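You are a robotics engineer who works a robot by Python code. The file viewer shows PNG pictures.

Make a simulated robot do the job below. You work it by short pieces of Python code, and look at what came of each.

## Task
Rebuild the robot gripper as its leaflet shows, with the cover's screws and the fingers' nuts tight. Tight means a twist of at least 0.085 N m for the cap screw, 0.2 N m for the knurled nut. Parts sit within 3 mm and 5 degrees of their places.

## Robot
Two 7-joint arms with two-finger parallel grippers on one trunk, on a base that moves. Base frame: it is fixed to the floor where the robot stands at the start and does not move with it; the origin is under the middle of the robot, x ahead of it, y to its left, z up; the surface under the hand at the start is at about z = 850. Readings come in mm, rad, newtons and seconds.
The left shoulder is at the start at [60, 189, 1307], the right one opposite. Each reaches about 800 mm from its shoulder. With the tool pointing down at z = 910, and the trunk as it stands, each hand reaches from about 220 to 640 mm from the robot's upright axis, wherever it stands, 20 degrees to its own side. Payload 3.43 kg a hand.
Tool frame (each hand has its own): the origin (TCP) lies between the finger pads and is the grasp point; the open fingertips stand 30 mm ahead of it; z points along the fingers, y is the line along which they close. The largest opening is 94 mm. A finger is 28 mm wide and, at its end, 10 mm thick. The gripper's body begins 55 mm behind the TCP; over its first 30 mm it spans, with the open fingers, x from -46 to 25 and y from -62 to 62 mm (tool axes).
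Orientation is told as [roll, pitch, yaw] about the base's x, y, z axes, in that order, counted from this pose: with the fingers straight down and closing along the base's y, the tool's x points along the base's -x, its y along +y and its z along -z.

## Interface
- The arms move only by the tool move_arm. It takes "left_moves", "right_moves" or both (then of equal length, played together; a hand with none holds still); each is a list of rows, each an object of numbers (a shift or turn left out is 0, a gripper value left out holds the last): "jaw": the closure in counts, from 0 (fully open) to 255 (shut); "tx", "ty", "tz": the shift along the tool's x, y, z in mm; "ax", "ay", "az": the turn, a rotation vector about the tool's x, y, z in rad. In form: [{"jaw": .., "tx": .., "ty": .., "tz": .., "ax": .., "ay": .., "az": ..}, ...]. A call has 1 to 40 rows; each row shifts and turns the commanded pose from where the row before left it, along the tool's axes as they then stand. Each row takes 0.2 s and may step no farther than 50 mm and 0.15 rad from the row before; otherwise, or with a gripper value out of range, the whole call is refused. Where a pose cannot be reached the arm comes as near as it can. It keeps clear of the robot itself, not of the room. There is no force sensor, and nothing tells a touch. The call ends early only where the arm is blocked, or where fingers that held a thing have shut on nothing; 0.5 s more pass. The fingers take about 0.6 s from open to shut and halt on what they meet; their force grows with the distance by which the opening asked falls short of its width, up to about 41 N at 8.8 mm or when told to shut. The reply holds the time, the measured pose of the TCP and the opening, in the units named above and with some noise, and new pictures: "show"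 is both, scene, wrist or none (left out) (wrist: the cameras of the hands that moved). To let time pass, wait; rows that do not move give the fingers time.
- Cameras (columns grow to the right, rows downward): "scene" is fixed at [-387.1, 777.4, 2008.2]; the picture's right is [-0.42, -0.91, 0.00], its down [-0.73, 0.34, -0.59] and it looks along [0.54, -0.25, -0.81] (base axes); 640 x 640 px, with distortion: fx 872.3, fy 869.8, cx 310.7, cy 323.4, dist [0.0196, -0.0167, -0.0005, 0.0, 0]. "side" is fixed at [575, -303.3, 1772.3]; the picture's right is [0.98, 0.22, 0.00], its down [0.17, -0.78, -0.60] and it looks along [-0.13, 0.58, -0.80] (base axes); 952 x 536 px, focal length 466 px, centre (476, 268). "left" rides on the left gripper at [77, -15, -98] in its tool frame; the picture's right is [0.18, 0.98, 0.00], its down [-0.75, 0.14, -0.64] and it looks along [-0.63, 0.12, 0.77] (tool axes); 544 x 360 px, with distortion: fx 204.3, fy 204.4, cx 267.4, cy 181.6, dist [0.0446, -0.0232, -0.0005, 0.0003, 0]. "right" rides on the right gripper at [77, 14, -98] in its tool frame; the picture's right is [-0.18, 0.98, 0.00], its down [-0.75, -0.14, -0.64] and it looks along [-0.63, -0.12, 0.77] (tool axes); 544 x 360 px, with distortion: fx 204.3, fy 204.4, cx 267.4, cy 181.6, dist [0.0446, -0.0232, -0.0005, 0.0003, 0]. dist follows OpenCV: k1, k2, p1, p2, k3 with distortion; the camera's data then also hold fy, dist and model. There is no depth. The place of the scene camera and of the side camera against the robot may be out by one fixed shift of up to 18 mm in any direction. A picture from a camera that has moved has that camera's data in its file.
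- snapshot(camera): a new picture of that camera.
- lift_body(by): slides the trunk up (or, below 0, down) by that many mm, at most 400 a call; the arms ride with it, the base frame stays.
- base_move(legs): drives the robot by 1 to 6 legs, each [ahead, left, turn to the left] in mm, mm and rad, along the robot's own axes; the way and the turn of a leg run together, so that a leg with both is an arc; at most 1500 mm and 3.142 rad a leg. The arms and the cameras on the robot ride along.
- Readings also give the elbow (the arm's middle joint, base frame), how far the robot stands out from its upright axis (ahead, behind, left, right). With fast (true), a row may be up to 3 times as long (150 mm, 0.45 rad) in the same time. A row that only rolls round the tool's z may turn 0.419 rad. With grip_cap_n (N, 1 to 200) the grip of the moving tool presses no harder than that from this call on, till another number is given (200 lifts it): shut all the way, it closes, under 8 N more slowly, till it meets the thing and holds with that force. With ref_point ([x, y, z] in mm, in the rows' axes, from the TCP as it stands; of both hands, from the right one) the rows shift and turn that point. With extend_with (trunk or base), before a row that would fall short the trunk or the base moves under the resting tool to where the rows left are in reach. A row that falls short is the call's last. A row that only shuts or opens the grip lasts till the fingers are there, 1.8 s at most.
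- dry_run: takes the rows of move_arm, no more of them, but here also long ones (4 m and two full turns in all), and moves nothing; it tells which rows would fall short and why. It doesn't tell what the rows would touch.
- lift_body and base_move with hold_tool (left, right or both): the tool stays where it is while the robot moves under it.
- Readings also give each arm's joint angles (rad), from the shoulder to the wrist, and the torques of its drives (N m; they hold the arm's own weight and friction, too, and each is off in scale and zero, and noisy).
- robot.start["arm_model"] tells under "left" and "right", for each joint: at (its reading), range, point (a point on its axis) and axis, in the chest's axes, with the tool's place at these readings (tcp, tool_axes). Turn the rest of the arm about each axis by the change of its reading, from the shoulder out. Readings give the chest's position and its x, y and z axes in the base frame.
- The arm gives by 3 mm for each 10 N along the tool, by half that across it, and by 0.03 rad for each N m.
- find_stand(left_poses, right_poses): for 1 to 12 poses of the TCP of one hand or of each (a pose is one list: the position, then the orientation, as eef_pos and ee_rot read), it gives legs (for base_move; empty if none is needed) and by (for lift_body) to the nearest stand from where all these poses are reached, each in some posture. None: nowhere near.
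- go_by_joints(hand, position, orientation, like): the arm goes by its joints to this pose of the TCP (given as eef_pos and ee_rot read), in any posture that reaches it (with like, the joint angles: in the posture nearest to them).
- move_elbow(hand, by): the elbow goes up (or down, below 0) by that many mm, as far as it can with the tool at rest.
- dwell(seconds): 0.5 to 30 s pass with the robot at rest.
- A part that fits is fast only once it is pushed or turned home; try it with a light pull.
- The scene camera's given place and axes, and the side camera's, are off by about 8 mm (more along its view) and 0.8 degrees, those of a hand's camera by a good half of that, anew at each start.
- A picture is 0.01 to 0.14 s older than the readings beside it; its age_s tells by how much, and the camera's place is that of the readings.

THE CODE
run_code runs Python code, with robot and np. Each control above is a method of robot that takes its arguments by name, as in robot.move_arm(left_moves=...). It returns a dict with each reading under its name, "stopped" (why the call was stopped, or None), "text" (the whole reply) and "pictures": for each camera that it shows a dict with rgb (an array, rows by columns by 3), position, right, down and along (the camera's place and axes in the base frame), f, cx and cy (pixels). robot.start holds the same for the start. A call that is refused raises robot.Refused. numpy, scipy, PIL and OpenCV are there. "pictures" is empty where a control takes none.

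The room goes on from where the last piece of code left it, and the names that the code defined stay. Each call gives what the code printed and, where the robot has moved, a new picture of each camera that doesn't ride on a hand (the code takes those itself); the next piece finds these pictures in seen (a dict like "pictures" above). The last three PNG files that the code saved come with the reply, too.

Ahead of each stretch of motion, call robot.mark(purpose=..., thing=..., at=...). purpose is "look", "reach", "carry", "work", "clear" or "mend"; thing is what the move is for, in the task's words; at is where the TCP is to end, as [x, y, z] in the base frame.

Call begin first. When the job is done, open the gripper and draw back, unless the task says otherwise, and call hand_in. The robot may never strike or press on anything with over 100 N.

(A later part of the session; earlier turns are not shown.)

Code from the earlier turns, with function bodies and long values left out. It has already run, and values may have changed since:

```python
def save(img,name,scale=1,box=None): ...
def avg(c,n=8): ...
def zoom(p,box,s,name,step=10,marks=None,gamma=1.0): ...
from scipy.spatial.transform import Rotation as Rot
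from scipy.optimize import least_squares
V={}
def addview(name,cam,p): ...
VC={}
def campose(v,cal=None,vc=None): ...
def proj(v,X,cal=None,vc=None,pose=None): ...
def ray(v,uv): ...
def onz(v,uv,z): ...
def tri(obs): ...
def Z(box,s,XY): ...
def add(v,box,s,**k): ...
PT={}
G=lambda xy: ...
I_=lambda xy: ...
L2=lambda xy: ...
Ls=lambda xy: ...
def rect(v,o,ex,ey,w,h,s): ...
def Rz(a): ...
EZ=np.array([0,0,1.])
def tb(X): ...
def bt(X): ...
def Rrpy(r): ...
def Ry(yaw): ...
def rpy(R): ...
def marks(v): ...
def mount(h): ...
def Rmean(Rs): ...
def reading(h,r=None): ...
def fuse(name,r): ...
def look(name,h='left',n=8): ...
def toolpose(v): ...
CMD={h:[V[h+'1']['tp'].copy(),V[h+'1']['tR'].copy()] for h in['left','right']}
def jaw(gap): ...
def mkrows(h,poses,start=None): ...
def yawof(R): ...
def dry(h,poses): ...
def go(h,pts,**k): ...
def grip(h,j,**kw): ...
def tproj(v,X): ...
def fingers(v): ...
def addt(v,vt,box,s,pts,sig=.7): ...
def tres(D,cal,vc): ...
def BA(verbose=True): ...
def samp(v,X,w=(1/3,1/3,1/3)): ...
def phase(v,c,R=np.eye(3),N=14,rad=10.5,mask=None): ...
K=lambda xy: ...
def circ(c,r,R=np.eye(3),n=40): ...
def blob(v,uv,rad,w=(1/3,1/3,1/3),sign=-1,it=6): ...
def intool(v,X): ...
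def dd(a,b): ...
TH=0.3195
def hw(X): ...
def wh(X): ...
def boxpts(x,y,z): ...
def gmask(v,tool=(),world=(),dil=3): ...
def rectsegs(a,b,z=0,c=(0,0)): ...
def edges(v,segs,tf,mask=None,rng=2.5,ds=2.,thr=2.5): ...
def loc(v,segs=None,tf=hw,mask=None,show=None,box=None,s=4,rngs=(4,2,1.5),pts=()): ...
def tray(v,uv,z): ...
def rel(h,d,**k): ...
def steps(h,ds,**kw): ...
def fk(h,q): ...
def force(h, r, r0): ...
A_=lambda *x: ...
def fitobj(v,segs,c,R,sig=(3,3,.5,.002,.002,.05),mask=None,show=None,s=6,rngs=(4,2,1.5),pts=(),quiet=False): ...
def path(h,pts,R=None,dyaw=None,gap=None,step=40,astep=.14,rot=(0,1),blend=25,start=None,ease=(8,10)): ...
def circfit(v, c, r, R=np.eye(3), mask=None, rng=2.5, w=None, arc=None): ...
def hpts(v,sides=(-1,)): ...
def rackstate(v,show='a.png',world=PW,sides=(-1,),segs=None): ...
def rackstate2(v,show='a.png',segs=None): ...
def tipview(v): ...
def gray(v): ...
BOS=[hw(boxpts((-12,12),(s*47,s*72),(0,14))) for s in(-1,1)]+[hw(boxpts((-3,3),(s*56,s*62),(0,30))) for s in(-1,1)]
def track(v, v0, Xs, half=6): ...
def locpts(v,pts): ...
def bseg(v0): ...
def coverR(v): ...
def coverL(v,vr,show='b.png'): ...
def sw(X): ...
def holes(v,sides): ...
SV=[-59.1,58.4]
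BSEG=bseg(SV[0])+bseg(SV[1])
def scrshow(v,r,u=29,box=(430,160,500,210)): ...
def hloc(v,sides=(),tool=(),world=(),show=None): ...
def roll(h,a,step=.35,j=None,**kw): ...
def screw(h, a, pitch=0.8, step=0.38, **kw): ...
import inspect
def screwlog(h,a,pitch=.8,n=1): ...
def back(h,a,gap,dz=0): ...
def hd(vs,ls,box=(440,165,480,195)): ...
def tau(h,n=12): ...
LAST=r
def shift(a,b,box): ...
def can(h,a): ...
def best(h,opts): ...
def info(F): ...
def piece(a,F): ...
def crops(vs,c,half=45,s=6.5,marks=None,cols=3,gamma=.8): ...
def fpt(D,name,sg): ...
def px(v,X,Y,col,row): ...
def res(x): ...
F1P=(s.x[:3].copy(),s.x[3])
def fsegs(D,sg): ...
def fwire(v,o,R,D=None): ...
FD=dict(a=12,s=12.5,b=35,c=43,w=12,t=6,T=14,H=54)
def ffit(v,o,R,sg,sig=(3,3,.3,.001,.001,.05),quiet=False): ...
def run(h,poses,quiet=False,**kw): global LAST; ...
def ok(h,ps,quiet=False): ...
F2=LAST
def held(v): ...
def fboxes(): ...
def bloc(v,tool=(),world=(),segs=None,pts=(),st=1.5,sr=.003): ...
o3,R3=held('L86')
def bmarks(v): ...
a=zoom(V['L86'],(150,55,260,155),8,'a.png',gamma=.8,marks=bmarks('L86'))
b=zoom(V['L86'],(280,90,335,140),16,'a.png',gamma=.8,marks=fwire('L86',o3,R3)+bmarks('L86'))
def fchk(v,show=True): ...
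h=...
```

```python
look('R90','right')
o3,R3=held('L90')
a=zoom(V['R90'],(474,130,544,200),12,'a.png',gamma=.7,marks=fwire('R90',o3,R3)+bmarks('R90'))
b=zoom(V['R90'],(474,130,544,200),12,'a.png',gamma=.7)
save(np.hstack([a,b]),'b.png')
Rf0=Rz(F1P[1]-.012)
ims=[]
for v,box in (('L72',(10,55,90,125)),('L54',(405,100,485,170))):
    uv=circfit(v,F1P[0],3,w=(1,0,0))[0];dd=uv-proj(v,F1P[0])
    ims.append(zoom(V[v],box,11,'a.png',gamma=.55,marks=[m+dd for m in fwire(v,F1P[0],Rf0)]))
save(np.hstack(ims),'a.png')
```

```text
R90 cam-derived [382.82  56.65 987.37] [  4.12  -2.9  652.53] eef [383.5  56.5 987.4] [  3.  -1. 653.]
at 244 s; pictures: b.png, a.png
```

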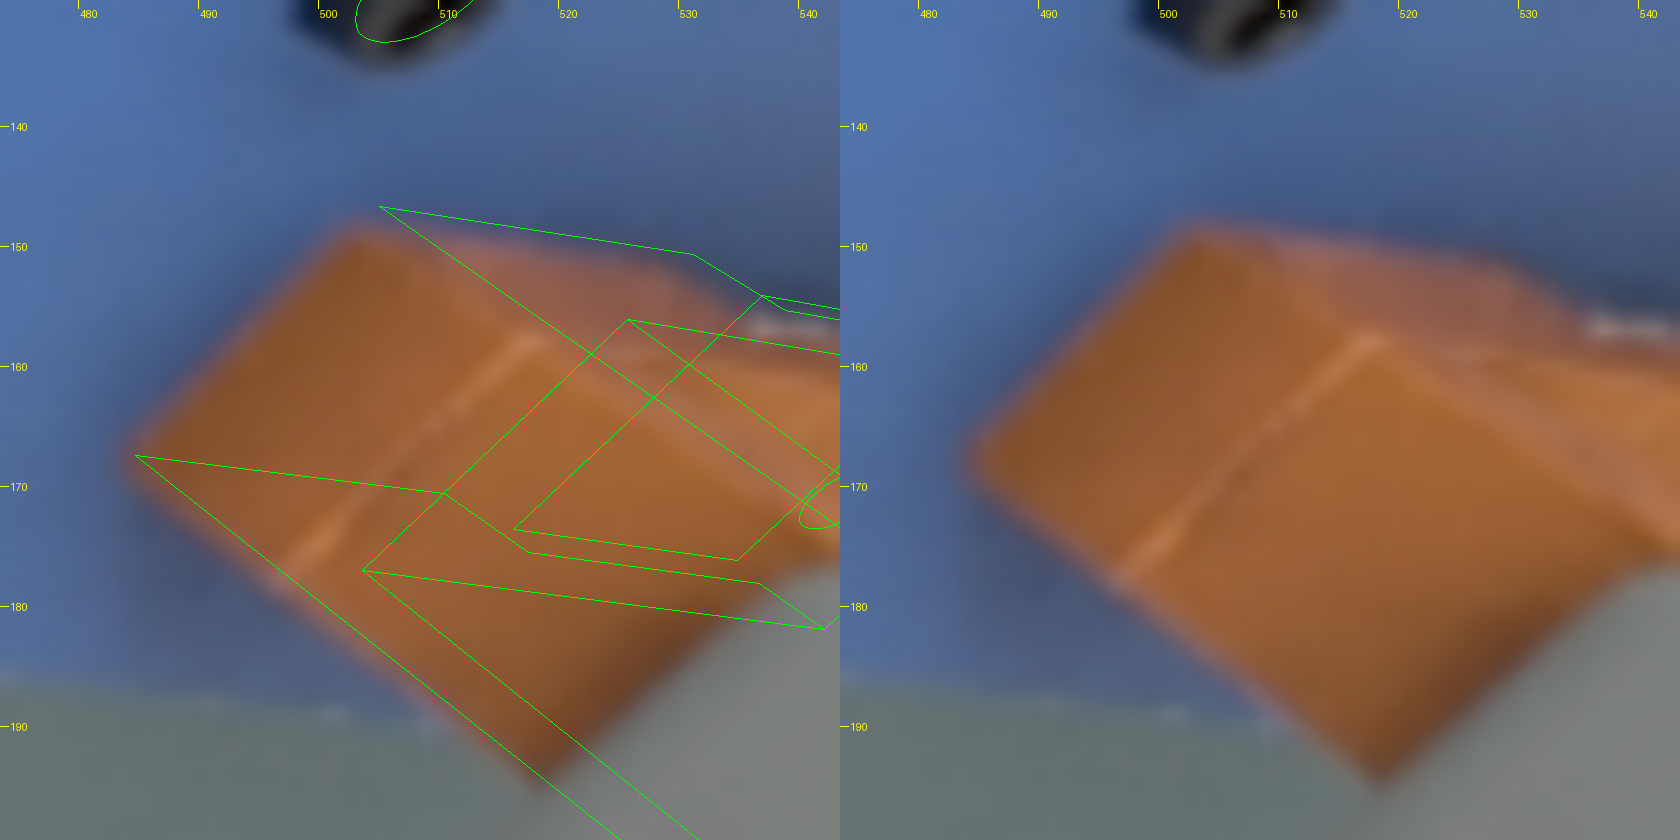

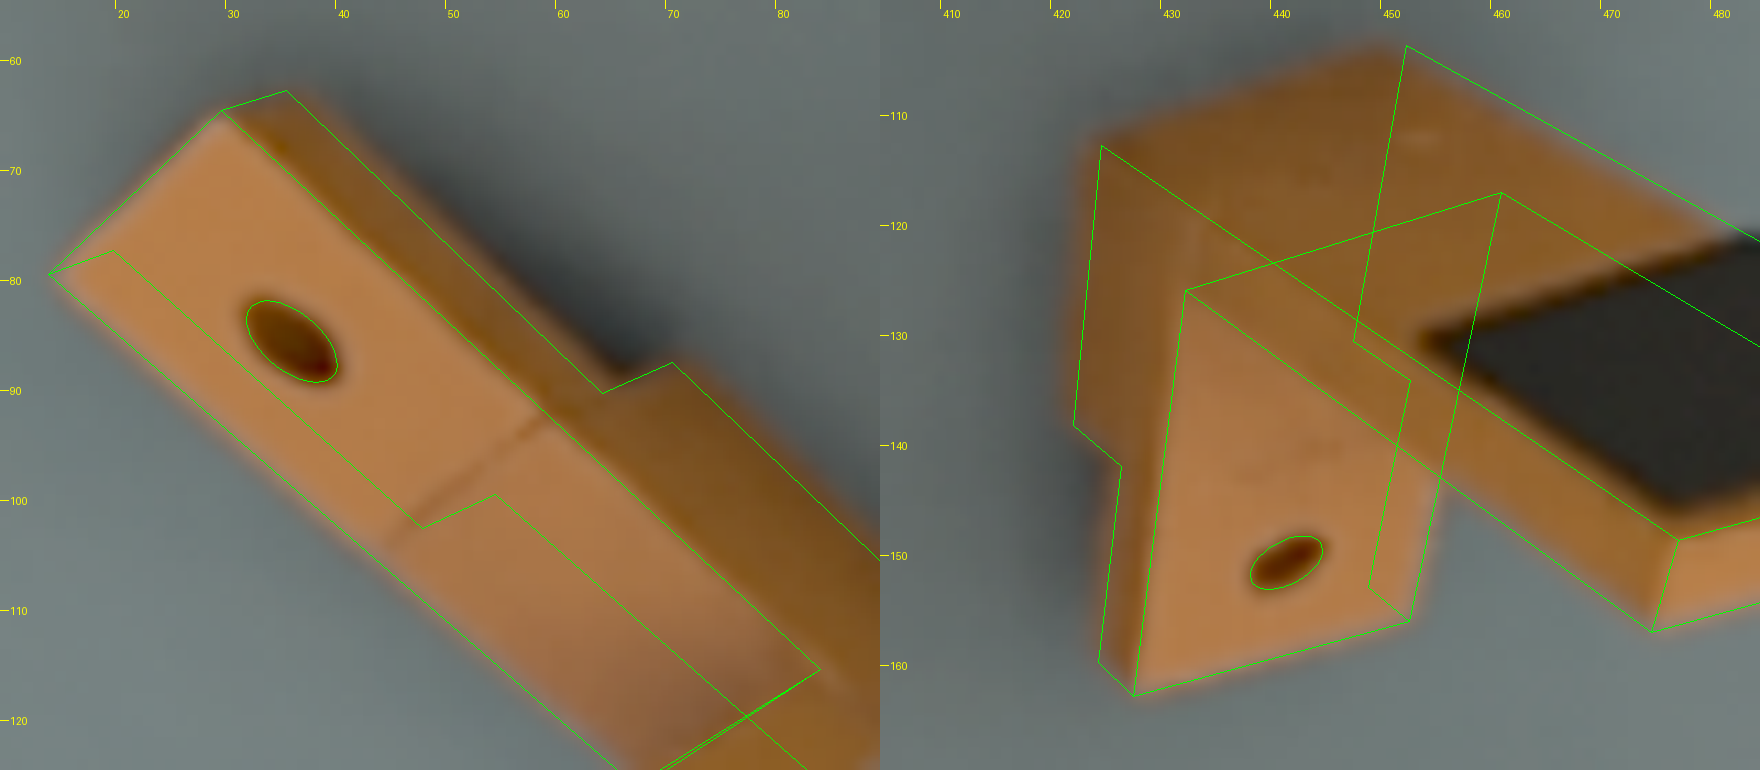

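```python
FD.update(t=7.7,T=15.5)
robot.mark(purpose="clear",thing="finger",at=[314.,274.,1030.])
p,R=CMD['left']
run('left',[(p+EZ*2.5,R,None),(p+EZ*2.5,R,jaw(28))])
look('R91','right');look('L91');bloc('L91',tool=fboxes())
o3,R3=held('L91');o4,R4=fitobj('L91',fsegs(FD,-1)[:2],o3,R3,sig=(1,1,1,.003,.003,.05),mask=gmask('L91',dil=1),rngs=(2.5,1.5,1.5));print(wh(o4),np.arctan2(R4[1,0],R4[0,0])-TH)
print(shift('R90','R91',(480,145,520,175)),shift('R90','R91',(400,120,470,190)))
F2P=(np.array([524.6,544.9,865.]),2.5)
g2=np.array([495.5,567,919.])
robot.mark(purpose="reach",thing="finger",at=[495.5,567.,926.])
p,R=CMD['left']
ps=path('left',[p+EZ*42+[4,0,0],[g2[0]-20,g2[1]-30,1015],[g2[0],g2[1],962]],R=Ry(2.5-np.pi/2),rot=(.15,.9),step=35,blend=14)
assert ok('left',ps)
print([np.round(a[0]) for a in ps[:5]])
run('left',ps)
look('L92')
a=zoom(V['L92'],(180,70,320,180),7,'a.png',gamma=.8,marks=fwire('L92',F2P[0],Rz(F2P[1])))
look('R92','right');b=zoom(V['R92'],(434,110,544,220),7,'a.png',gamma=.8);save(np.hstack([a,b]),'a.png')
```

```text
t 244.2 cmd [314.23 273.89 994.97] err [-0.03 -1.29 -1.57] [-6.02  5.36  8.51] gap 27.8 q7 1.126 tau [-0.21, -9.9, -6.67, -1.84, 0.04, -0.11, 0.0] chest z 1304.3
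R91 cam-derived [383.19  56.74 987.24] [  4.29  -2.58 652.45] eef [383.9  56.6 987.3] [  3.  -1. 653.]
L91 cam-derived [314.02 270.18 994.42] [ -6.75   5.03 328.98] eef [314.2 272.6 993.4] [ -4.   7. 328.]
L91 vc [-0.45  0.12  0.08] [ 0.03 -0.29 -0.21] | 0:0.19(21) 1:-0.09(20) 2:0.46(13) 3:-0.09(18)
  true-cmd [-0.67 -2.79 -1.04] [-7.33  3.84  8.98] tcp [ 1.37 17.91 82.63] yaw rel 0.009
L91 obj d [0.45 1.11 0.66] [ 0.08 -0.05 10.77] | seg res 0:0.05(18) 1:0.02(6)
[ 0.8 58.2 21.9] -1.5586264510924996
[ 0.93 -0.32] [ 0.35 -0.22]
[array([ 315.,  274., 1002.]), array([ 316.,  274., 1017.]), array([ 322.,  281., 1035.]), array([ 338.,  307., 1034.]), array([ 356.,  336., 1032.])]
t 247.7 cmd [495.5 567.  962. ] err [-5.1  0.  -4.7] [-13.81   1.48  13.84] gap 27.8 q7 0.73 tau [-0.2, -12.68, -7.38, -2.73, -0.11, -0.05, 0.01] chest z 1305.1
L92 cam-derived [491.34 566.17 959.43] [ -7.17  11.3  942.7 ] eef [490.4 567.  957.3] [ -7.  12. 943.]
R92 cam-derived [384.18  57.13 987.98] [  1.27   1.35 651.95] eef [382.6  56.4 986.8] [  3.   1. 653.]
at 248 s; pictures: scene, side, a.png
```

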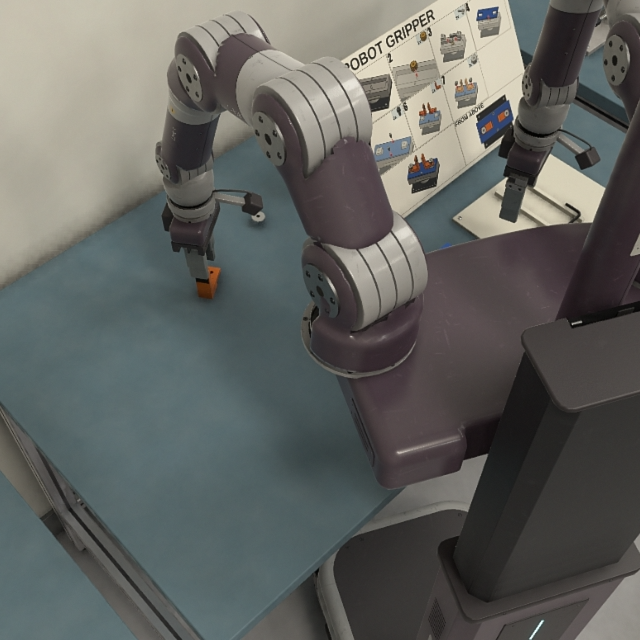

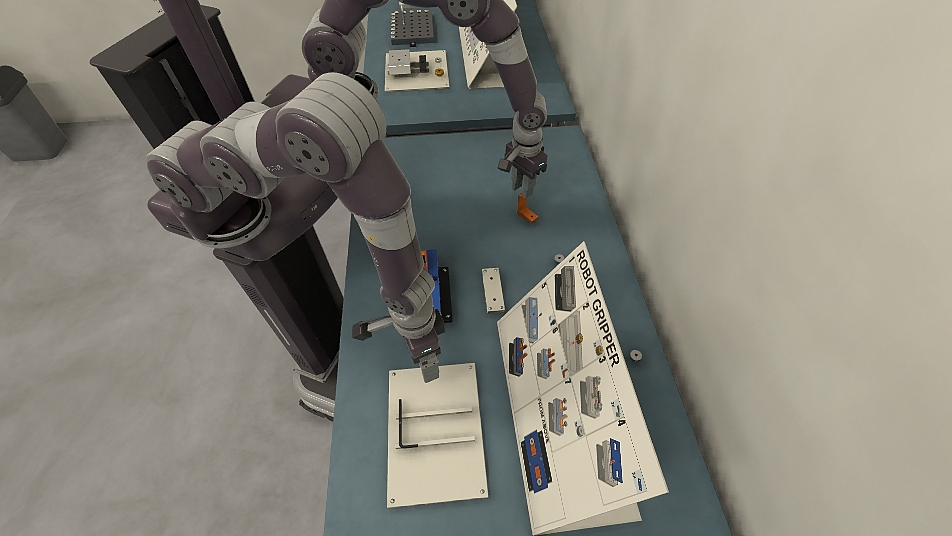

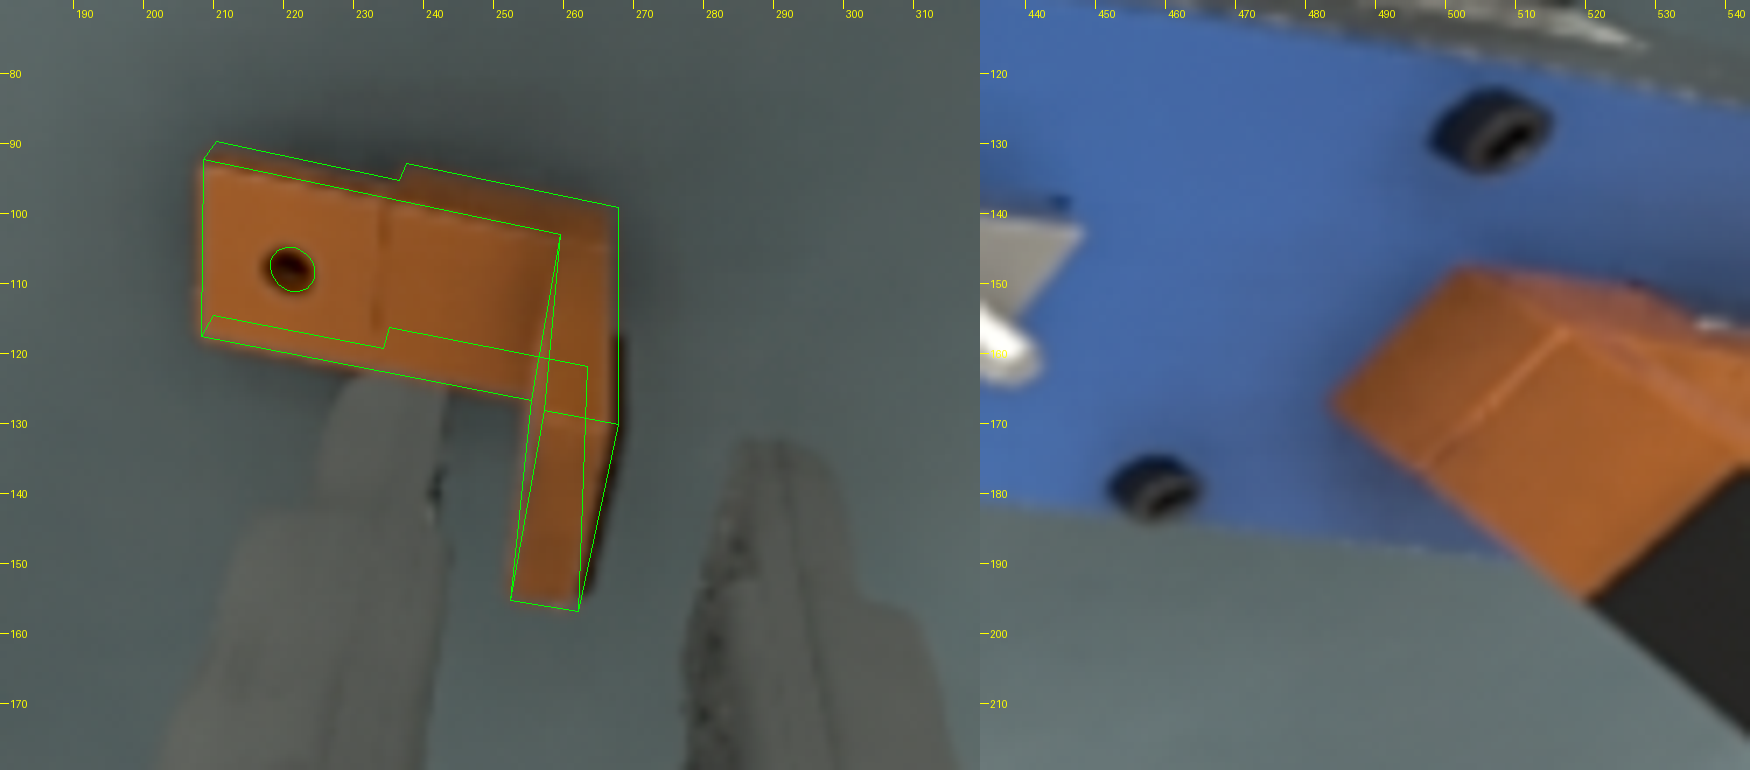

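```python
CMD['left']=[np.array([490.8,567.2,958.6]),Rot.from_rotvec([-.0075,.0005,.012]).as_matrix()@CMD['left'][1]]
Rf=Rz(F2P[1]);sg=int(np.sign((campose('L92',None,None)[0]-F2P[0])@Rf[:,1]));print(sg)
o,Rf=ffit('L92',F2P[0]+[.4,-.3,.5],Rf,sg,sig=(3,3,.6,.001,.001,.05))
g=o+Rf@[39.6,0,54];p,R=toolpose('L92');print(intool('L92',g),g-p,o)
yw=np.arctan2(Rf[1,0],Rf[0,0])-np.pi/2;print(yw-yawof(R))
pc,Rc=CMD['left']
tg=pc+np.r_[(g-p)[:2],0];tg[2]=pc[2]+(g[2]+7.5-p[2])
go('left',[tg+EZ*22,tg],R=Ry(yw),step=15,rot=(0,.4))
look('L93');o2,R2=ffit('L93',o,Rf,sg);e=intool('L93',o2+R2@[39.6,0,40]);print(e,np.arctan2(R2[1,0],R2[0,0])-np.pi/2-yawof(toolpose('L93')[1]))
zoom(V['L93'],(180,70,320,200),7,'a.png',gamma=.8,marks=fwire('L93',o2,R2))
```

```text
1
L92 obj d [ 0.21  0.42 -0.36] [-0.02  0.03  5.19] | seg res 0:-0.04(18) 1:0.10(14) 2:-0.31(7) 3:0.02(23)
[-3.51 -0.58 39.19] [  2.49   1.97 -39.23] [525.21 545.02 865.14]
-0.008454239864984614
t 248.9 cmd [493.29 569.17 926.87] err [ 0.51 -0.67 -0.27] [-4.57 -2.85  7.61] gap 27.8 q7 0.747 tau [-0.68, -12.69, -6.77, -2.08, 0.03, -0.09, 0.04] chest z 1305.1
L93 cam-derived [493.34 569.13 926.21] [ -3.96   3.09 940.29] eef [493.8 568.5 926.6] [ -5.   2. 942.]
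L93 obj d [-0.52  0.24 -0.11] [-0.03  0.01 -2.82] | seg res 0:0.05(18) 1:0.15(14) 2:-0.11(18) 3:0.02(23)
[ 0.28  0.67 21.37] -0.009569527784468401
at 249 s; pictures: scene, side, a.png
```

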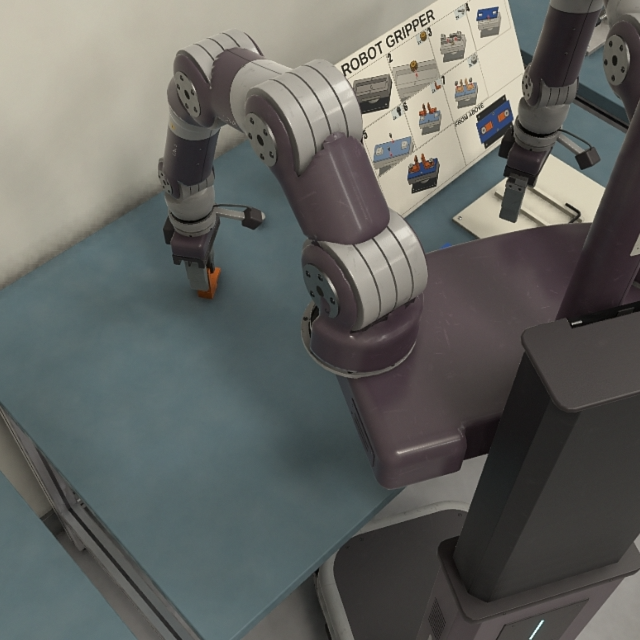

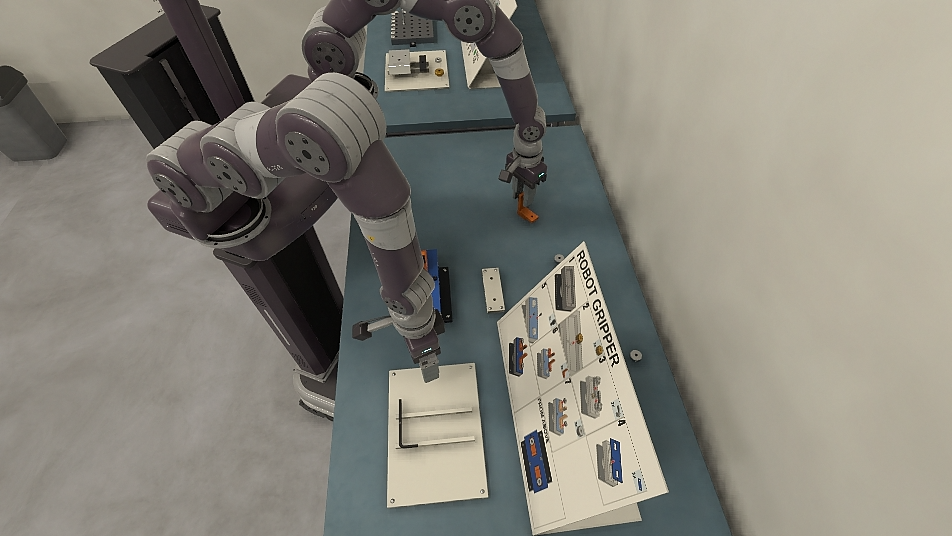

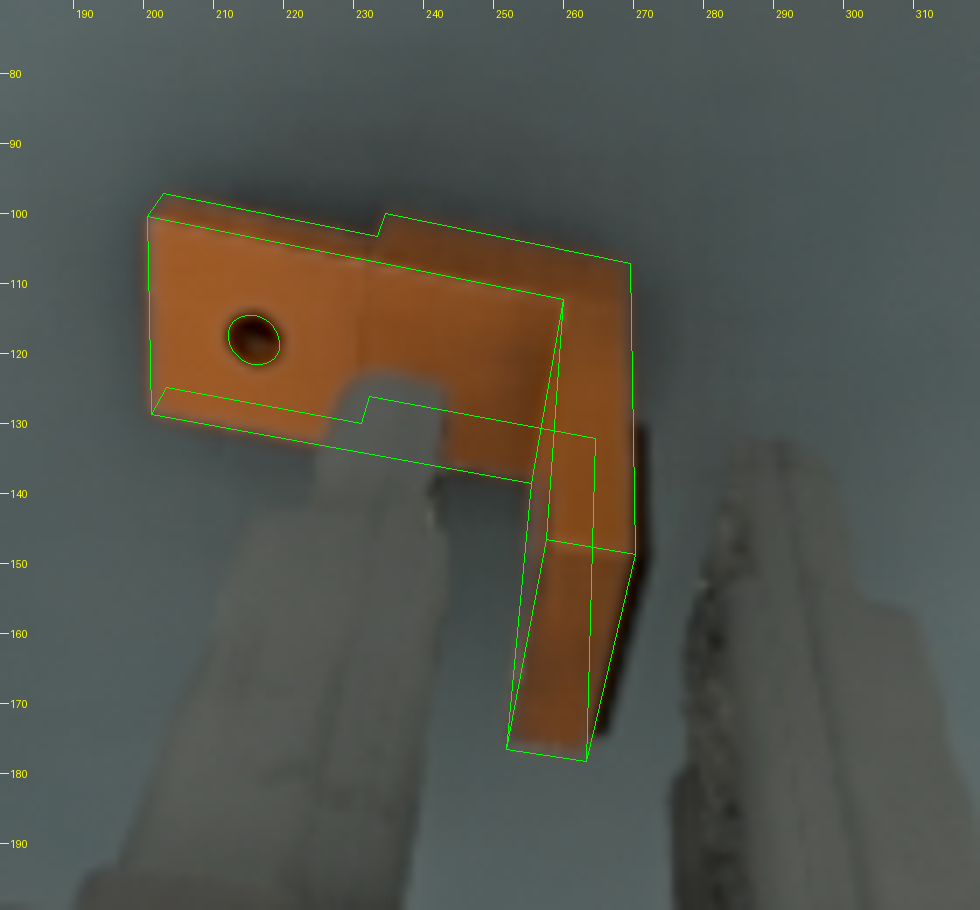

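```python
p,R=CMD['left'];p=p+R@[.2,.6,0]
run('left',[(p,R,jaw(16)),(p,R,255)])
assert 7<LAST['left_finger_gap']<11
tgt=hw([0,-19.5+1.5,102])
robot.mark(purpose="carry",thing="finger",at=[float(x) for x in hw([0,-19.5,83.3])])
ps=[(p+EZ*d,R,None) for d in (1.5,5,11,20)]
ps+=path('left',[[p[0]-5,p[1]-15,990],hw([85,-18,110]),hw([0,-18,110]),tgt],R=Rot.from_rotvec([.004,.002,-.005]).as_matrix()@Ry(TH),rot=(0.05,.7),step=32,start=(ps[-1][0],R),ease=(60,5),blend=35)
print(len(ps));assert ok('left',ps)
print([np.round(wh(a[0])) for a in ps[-9:]])
run('left',ps);F2=LAST
look('L94');look('R94','right');print(LAST['left_joint angles'])
pt,Rt=toolpose('L94')
Rin=np.array([[0,1,0],[1,0,0],[0,0,-1.]]).T
o=pt+Rt@[.2,-39.6,61.3];o3,R3=ffit('L94',o,Rt@Rin,1,sig=(2,1,.3,.003,.003,.01))
OIN=intool('L94',o3);RIN=Rt.T@R3;print(OIN,Rot.from_matrix(RIN@Rin.T).as_rotvec())
FW1=[hw(boxpts((-13,13),(14,71),(5,22))),hw(boxpts((-13,13),(14,24),(5,76)))]
SEG2=BSEG[:4]+[(np.array([-29+4.4*np.cos(a),4.4*np.sin(a),10.3]),np.array([-29+4.4*np.cos(a+1),4.4*np.sin(a+1),10.3])) for a in ()]
def fchk(v,new=True):
    if new: look(v)
    uv=circfit(v,hw([-29,0,10.3]),4.4,w=(0,1,1),arc=(TH-1.7,TH+1.7))[0]
    bloc(v,tool=fboxes(),world=FW1,pts=[(hw([-29,0,10.3])+HS,uv)])
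    o3,R3=held(v);print('hole',wh(o3),'yaw',(np.arctan2(R3[1,0],R3[0,0])-TH+np.pi)%np.pi-np.pi/2,'force',force('left',LAST,F2))
    u=proj(v,o3).round().astype(int)
    a=zoom(V[v],(u[0]-35,u[1]-35,u[0]+35,u[1]+25),12,'a.png',gamma=.7,marks=fwire(v,o3,R3)+bmarks(v))
    r='R'+v[1:];look(r,'right');b=zoom(V[r],(395,130,500,220),8,'a.png',gamma=.7,marks=fwire(r,o3,R3)+bmarks(r));save(np.hstack([a,b]),'a.png')
    return wh(o3)
HS=np.mean([circfit(v,hw([-29,0,10.3]),4.4,w=(0,1,1),arc=(TH-1.7,TH+1.7))[1]-hw([-29,0,10.3]) for v in('L86','L87','L88','L89')],0);print(HS)
fchk('L94',False)
```

```text
t 249.8 cmd [492.69 569.37 926.87] err [ 1.01 -0.47 -0.37] [-2.41  1.78 -0.4 ] gap 9.1 q7 0.738 tau [0.09, -13.07, -7.19, -2.97, 0.01, -0.05, -0.05] chest z 1305.0
21
[array([127.,  45., 102.]), array([110.,  19., 105.]), array([ 91.,  -4., 108.]), array([ 65., -16., 110.]), array([ 42., -18., 110.]), array([ 23., -18., 110.]), array([  8., -18., 110.]), array([  0., -18., 107.]), array([  0., -18., 102.])]
t 254.6 cmd [ 324.45  236.51 1013.3 ] err [ 2.15 -0.61 -1.1 ] [-2.1  -1.38  6.5 ] gap 9.1 q7 1.203 tau [-0.27, -10.34, -7.96, -2.88, -0.11, 0.0, -0.03] chest z 1301.7
L94 cam-derived [ 325.57  235.08 1013.96] [  2.77  -0.31 322.38] eef [ 326.6  235.9 1012.2] [  2.   0. 321.]
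R94 cam-derived [382.96  55.8  987.33] [  3.95   0.24 650.47] eef [382.4  57.3 986.3] [  3.  -1. 653.]
[-0.737, 0.312, 1.011, 1.45, -0.003, 0.37, 1.203]
L94 obj d [-0.24 -0.32 -0.3 ] [-0.42  0.36  5.46] | seg res 0:0.00(18) 1:0.11(25) 2:-0.34(18) 3:0.07(23)
[  0.53 -39.83  61.59] [ 0.    0.   -0.01]
[0.23 0.19 0.  ]
L94 vc [ 0.32  0.27 -0.01] [-0.19  0.26  0.03] | 0:0.03(21) 1:-0.12(1) 3:-0.27(1)
  true-cmd [ 1.38 -1.09 -0.02] [-1.4  -1.47  7.33] tcp [  1.38 -19.09 101.98] yaw rel 0.002
hole [  0.96 -58.76  40.28] yaw 0.007795757725151731 force [0. 0. 0.]
R94 cam-derived [382.96  55.8  987.33] [  3.95   0.24 650.47] eef [382.4  57.3 986.3] [  3.  -1. 653.]
at 255 s; pictures: scene, side, a.png
```

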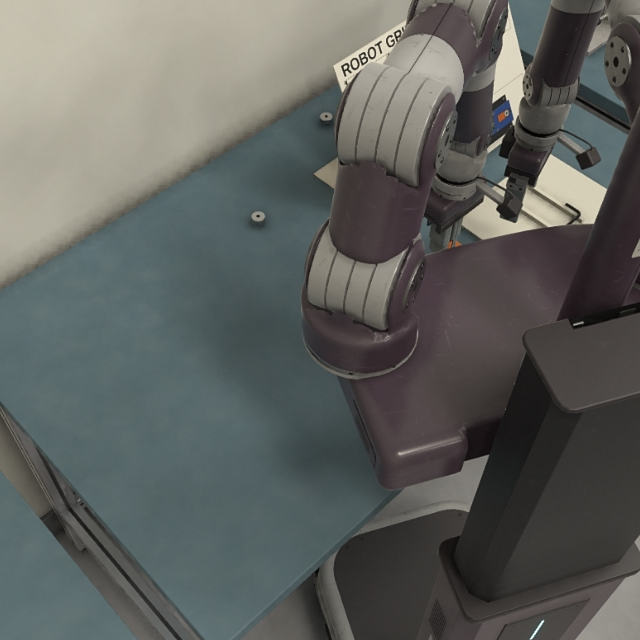

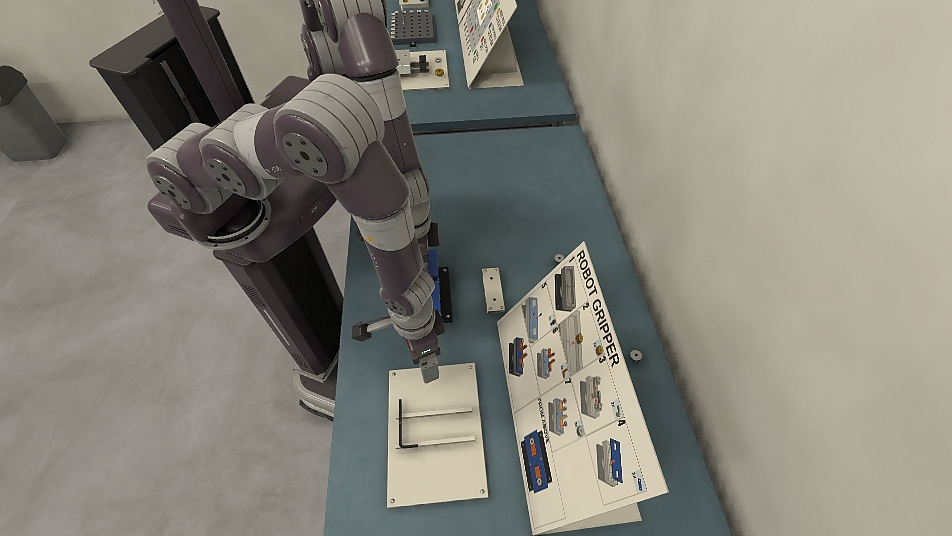

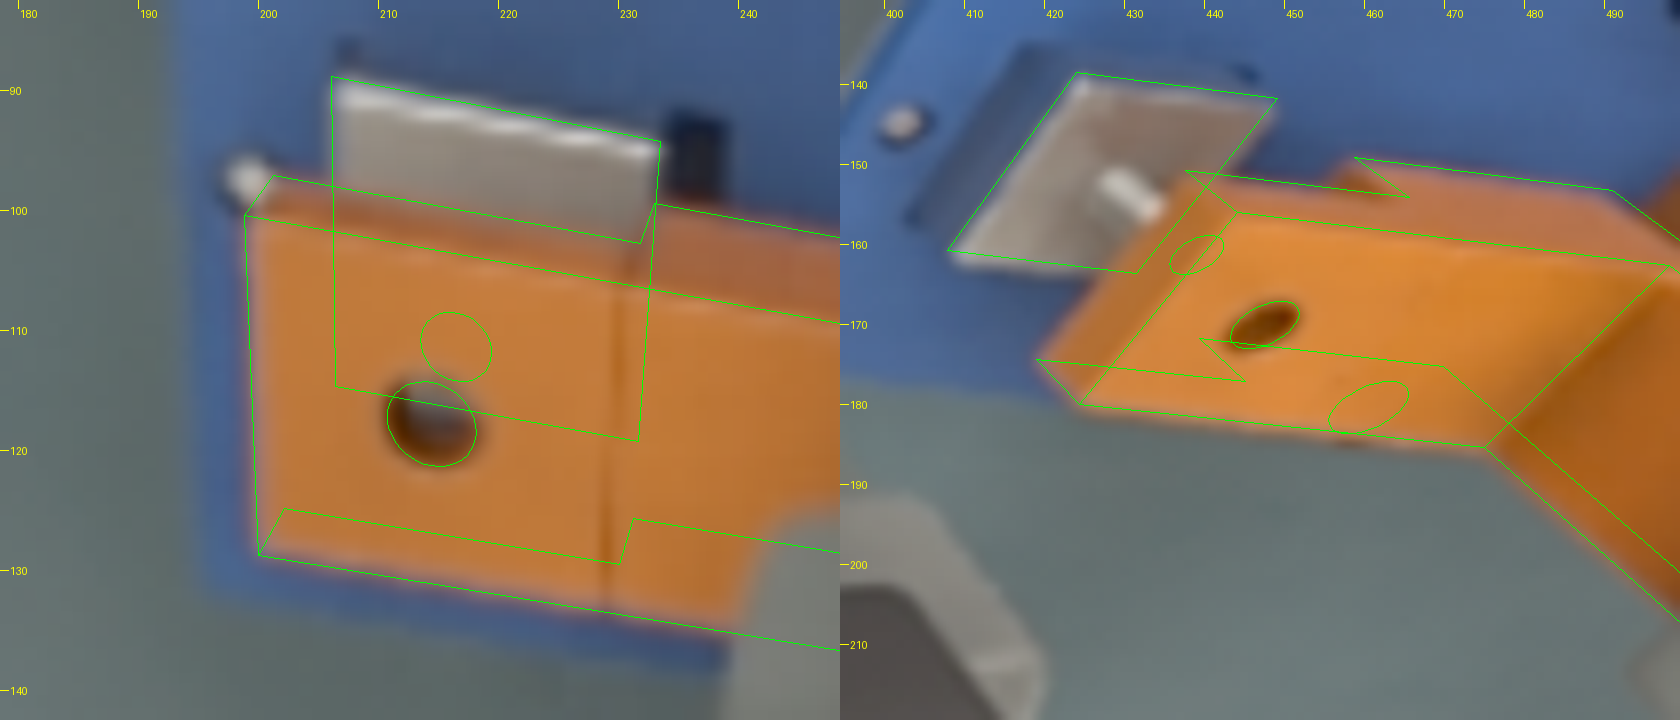

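```python
steps('left',[[-.6,-.3,-2],[0,0,-2],[0,0,-1.6]])
h=fchk('L95')
if h[2]<35.6:
    steps('left',[[0,0,-3],[0,0,-3],[0,0,-2]])
    h=fchk('L96')
    if h[2]<27.8:
        steps('left',[[0,0,-3],[0,0,-(h[2]-21.9-3+1.3)]])
        h=fchk('L97')
```

```text
t 255.5 cmd [ 323.98  236.04 1007.7 ] err [1.52 0.36 0.3 ] [-2.1  -1.38  5.5 ] gap 9.1 q7 1.206 tau [-0.32, -10.82, -7.9, -2.59, 0.12, -0.01, -0.07] chest z 1301.7
L95 cam-derived [ 324.64  234.53 1008.95] [  2.89  -0.16 320.12] eef [ 325.5  236.4 1008. ] [  2.   0. 320.]
L95 vc [-0.08  0.16  0.32] [-0.23 -0.3   0.55] | 0:-0.25(13)
  true-cmd [ 1.22 -0.93  0.65] [-1.43 -1.45  4.94] tcp [  0.62 -19.23  97.05] yaw rel -0.000
hole [  0.1  -58.9   35.35] yaw 0.0054072443746129295 force [ 1.05  0.07 -0.55]
R95 cam-derived [383.15  55.72 987.22] [  4.05   0.31 650.58] eef [382.6  57.3 986.3] [  3.  -1. 653.]
t 256.4 cmd [323.98 236.04 999.7 ] err [ 1.52 -0.14  1.2 ] [-0.2  -0.75  5.5 ] gap 9.1 q7 1.208 tau [0.07, -11.57, -7.91, -2.71, 0.06, -0.29, -0.03] chest z 1301.7
L96 cam-derived [ 325.6   234.15 1000.17] [  5.62   1.43 320.31] eef [ 325.5  235.9 1000.9] [  4.   0. 320.]
Traceback (most recent call last):
  File "code121", line 5, in <module>
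    h=fchk('L96')
  File "code120", line 21, in fchk
    bloc(v,tool=fboxes(),world=FW1,pts=[(hw([-29,0,10.3])+HS,uv)])
    ~~~~^^^^^^^^^^^^^^^^^^^^^^^^^^^^^^^^^^^^^^^^^^^^^^^^^^^^^^^^^^
  File "code114", line 6, in bloc
    X,n,uv,g,k=edges(v,segs,hw,m2,rng,ds=1);Xw=hw(X);w=np.minimum(1,g/8)/.7
    ^^^^^^^^^^
ValueError: not enough values to unpack (expected 5, got 0)
at 256 s; pictures: scene, side, a.png
```

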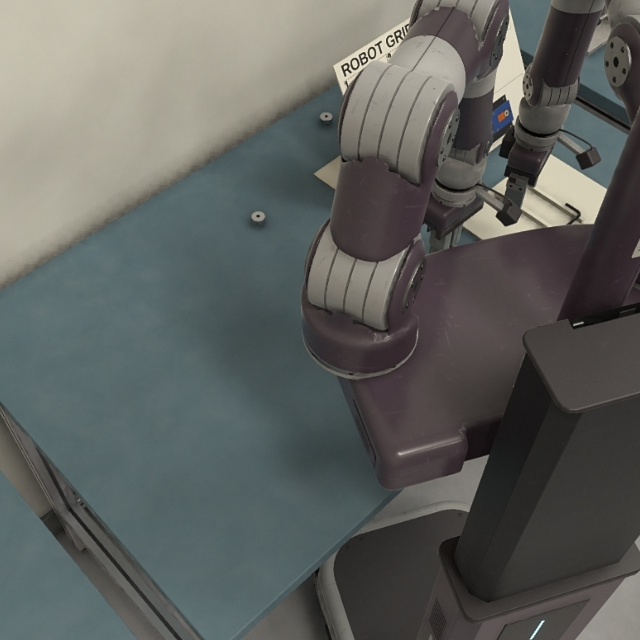

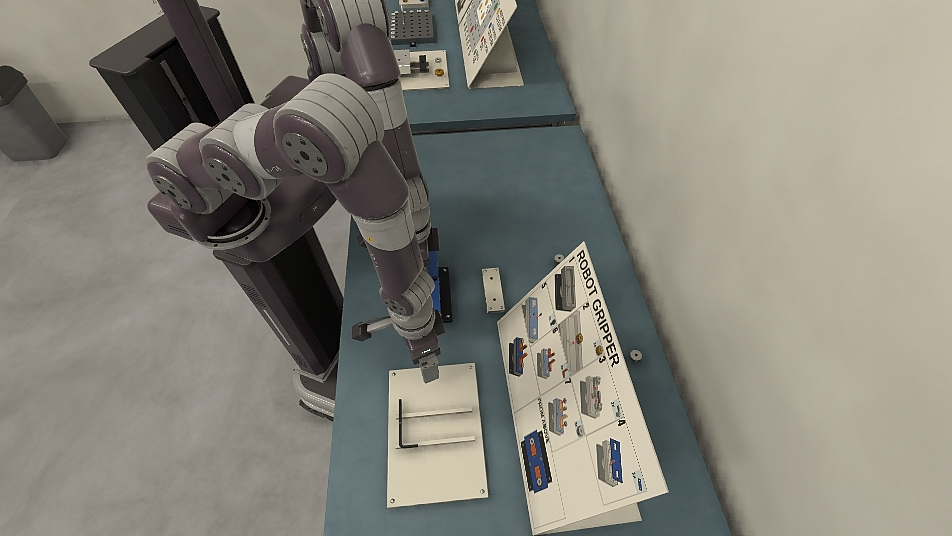

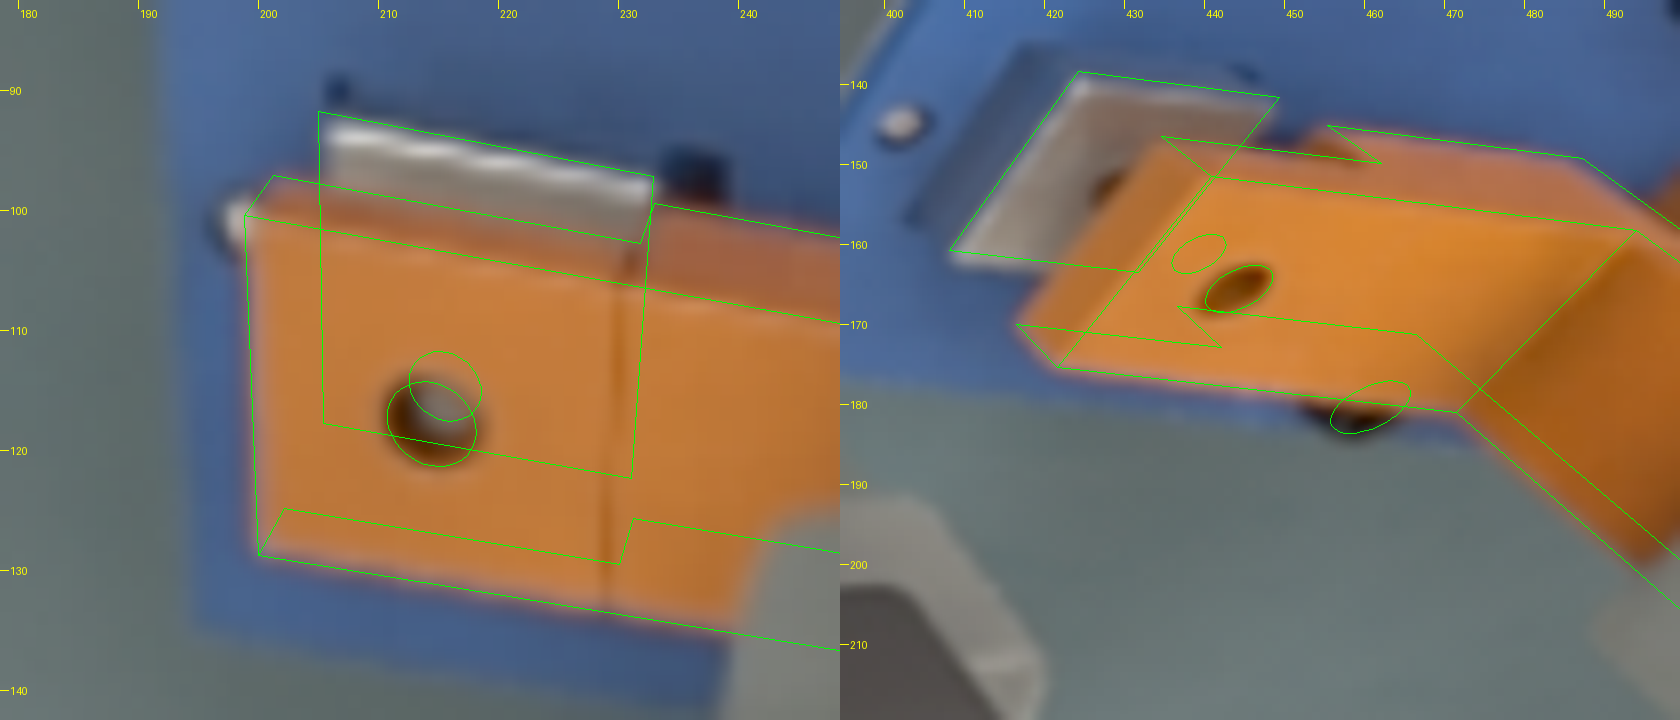

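```python
print(wh(held('L96')[0]),force('left',LAST,F2))
steps('left',[[0,0,-2.5],[0,0,-2.5],[0,0,-2]])
look('L97');look('R97','right');o3,R3=held('L97');print(wh(o3),force('left',LAST,F2))
u=proj('L97',o3).round().astype(int)
a=zoom(V['L97'],(u[0]-35,u[1]-35,u[0]+35,u[1]+25),12,'a.png',gamma=.7,marks=bmarks('L97'));b=zoom(V['R97'],(395,120,530,210),8,'a.png',gamma=.7);save(np.hstack([a,b]),'a.png')
```

```text
[  0.02 -59.29  27.45] [-0.18  0.42 -0.05]
t 257.2 cmd [323.98 236.04 992.7 ] err [2.32 0.16 2.8 ] [-6.21 -1.67  2.5 ] gap 9.1 q7 1.187 tau [0.16, -7.66, -5.5, -2.49, -0.09, -0.4, 0.06] chest z 1301.9
L97 cam-derived [326.01 236.36 996.41] [ -2.82   2.   317.54] eef [326.3 236.2 995.5] [ -2.   1. 317.]
R97 cam-derived [382.69  56.09 987.54] [  3.59   0.13 650.53] eef [382.2  57.5 986.5] [  3.  -1. 653.]
[  0.83 -58.73  23.15] [-1.38  1.24 10.74]
at 257 s; pictures: scene, side, a.png
```

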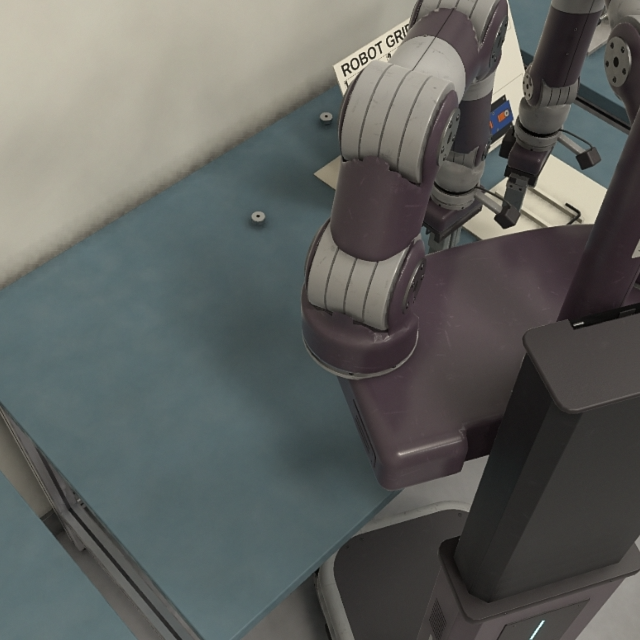

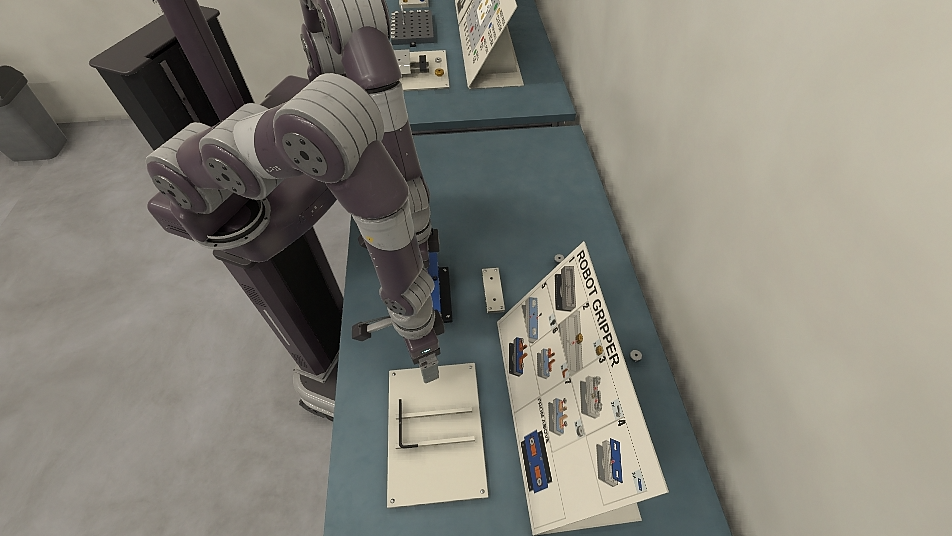

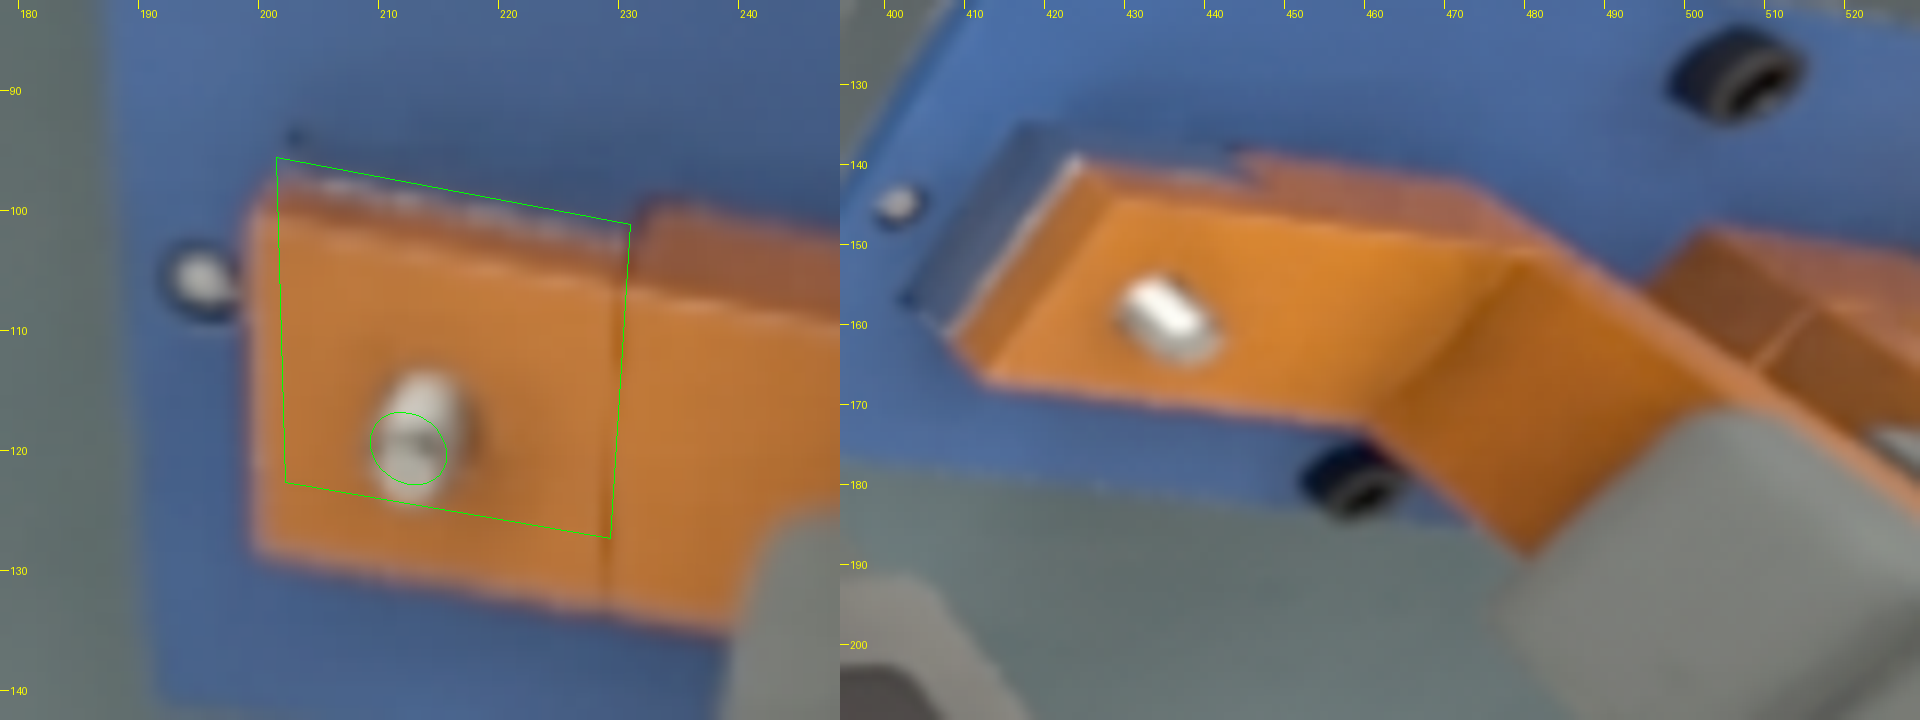

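```python
def seenin(c,dmax=450):
    out=[]
    for v in V:
        try:
            u=proj(v,c);H,Wd=V[v]['rgb'].shape[:2];o,dv=ray(v,u)
            if 10<u[0]<Wd-10 and 10<u[1]<H-10 and (c-o)@dv>0 and np.linalg.norm(np.cross(c-o,dv))<3 and np.linalg.norm(c-o)<dmax and not gmask(v)[int(u[1]),int(u[0])]: out.append((v,int(np.linalg.norm(c-o))))
        except Exception as e: pass
    return sorted(out,key=lambda x:x[1])
s1=seenin(PT['nut1']);print(s1[:12])
crops([x[0] for x in s1[:6]],PT['nut1'],half=20,s=12,marks=lambda v:[proj(v,circ(PT['nut1'],10)),proj(v,circ(PT['nut1']-[0,0,13],10))],gamma=.6)
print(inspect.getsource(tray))
for u in [(278,131),(292,136),(294,154),(302,156),(305,168),(309,186),(313,203),(248,125),(234,129),(232,143),(224,144),(217,170),(211,194)]:
    o,dv=tray('L65',u);print(u,[np.round(o+dv*(x-o[0])/dv[0],1) for x in (14,10)])
zoom(V['R65'],(380,120,544,360),4,'b.png',gamma=.7)
```

```text
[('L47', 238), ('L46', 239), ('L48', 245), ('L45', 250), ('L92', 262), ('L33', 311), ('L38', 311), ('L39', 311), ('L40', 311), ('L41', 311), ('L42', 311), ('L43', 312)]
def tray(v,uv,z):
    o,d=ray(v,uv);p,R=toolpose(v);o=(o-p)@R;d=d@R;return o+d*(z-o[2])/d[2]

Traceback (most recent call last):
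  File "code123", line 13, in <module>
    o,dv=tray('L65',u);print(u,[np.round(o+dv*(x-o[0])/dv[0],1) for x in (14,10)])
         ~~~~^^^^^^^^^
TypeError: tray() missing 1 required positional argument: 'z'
at 257 s; pictures: a.png
```

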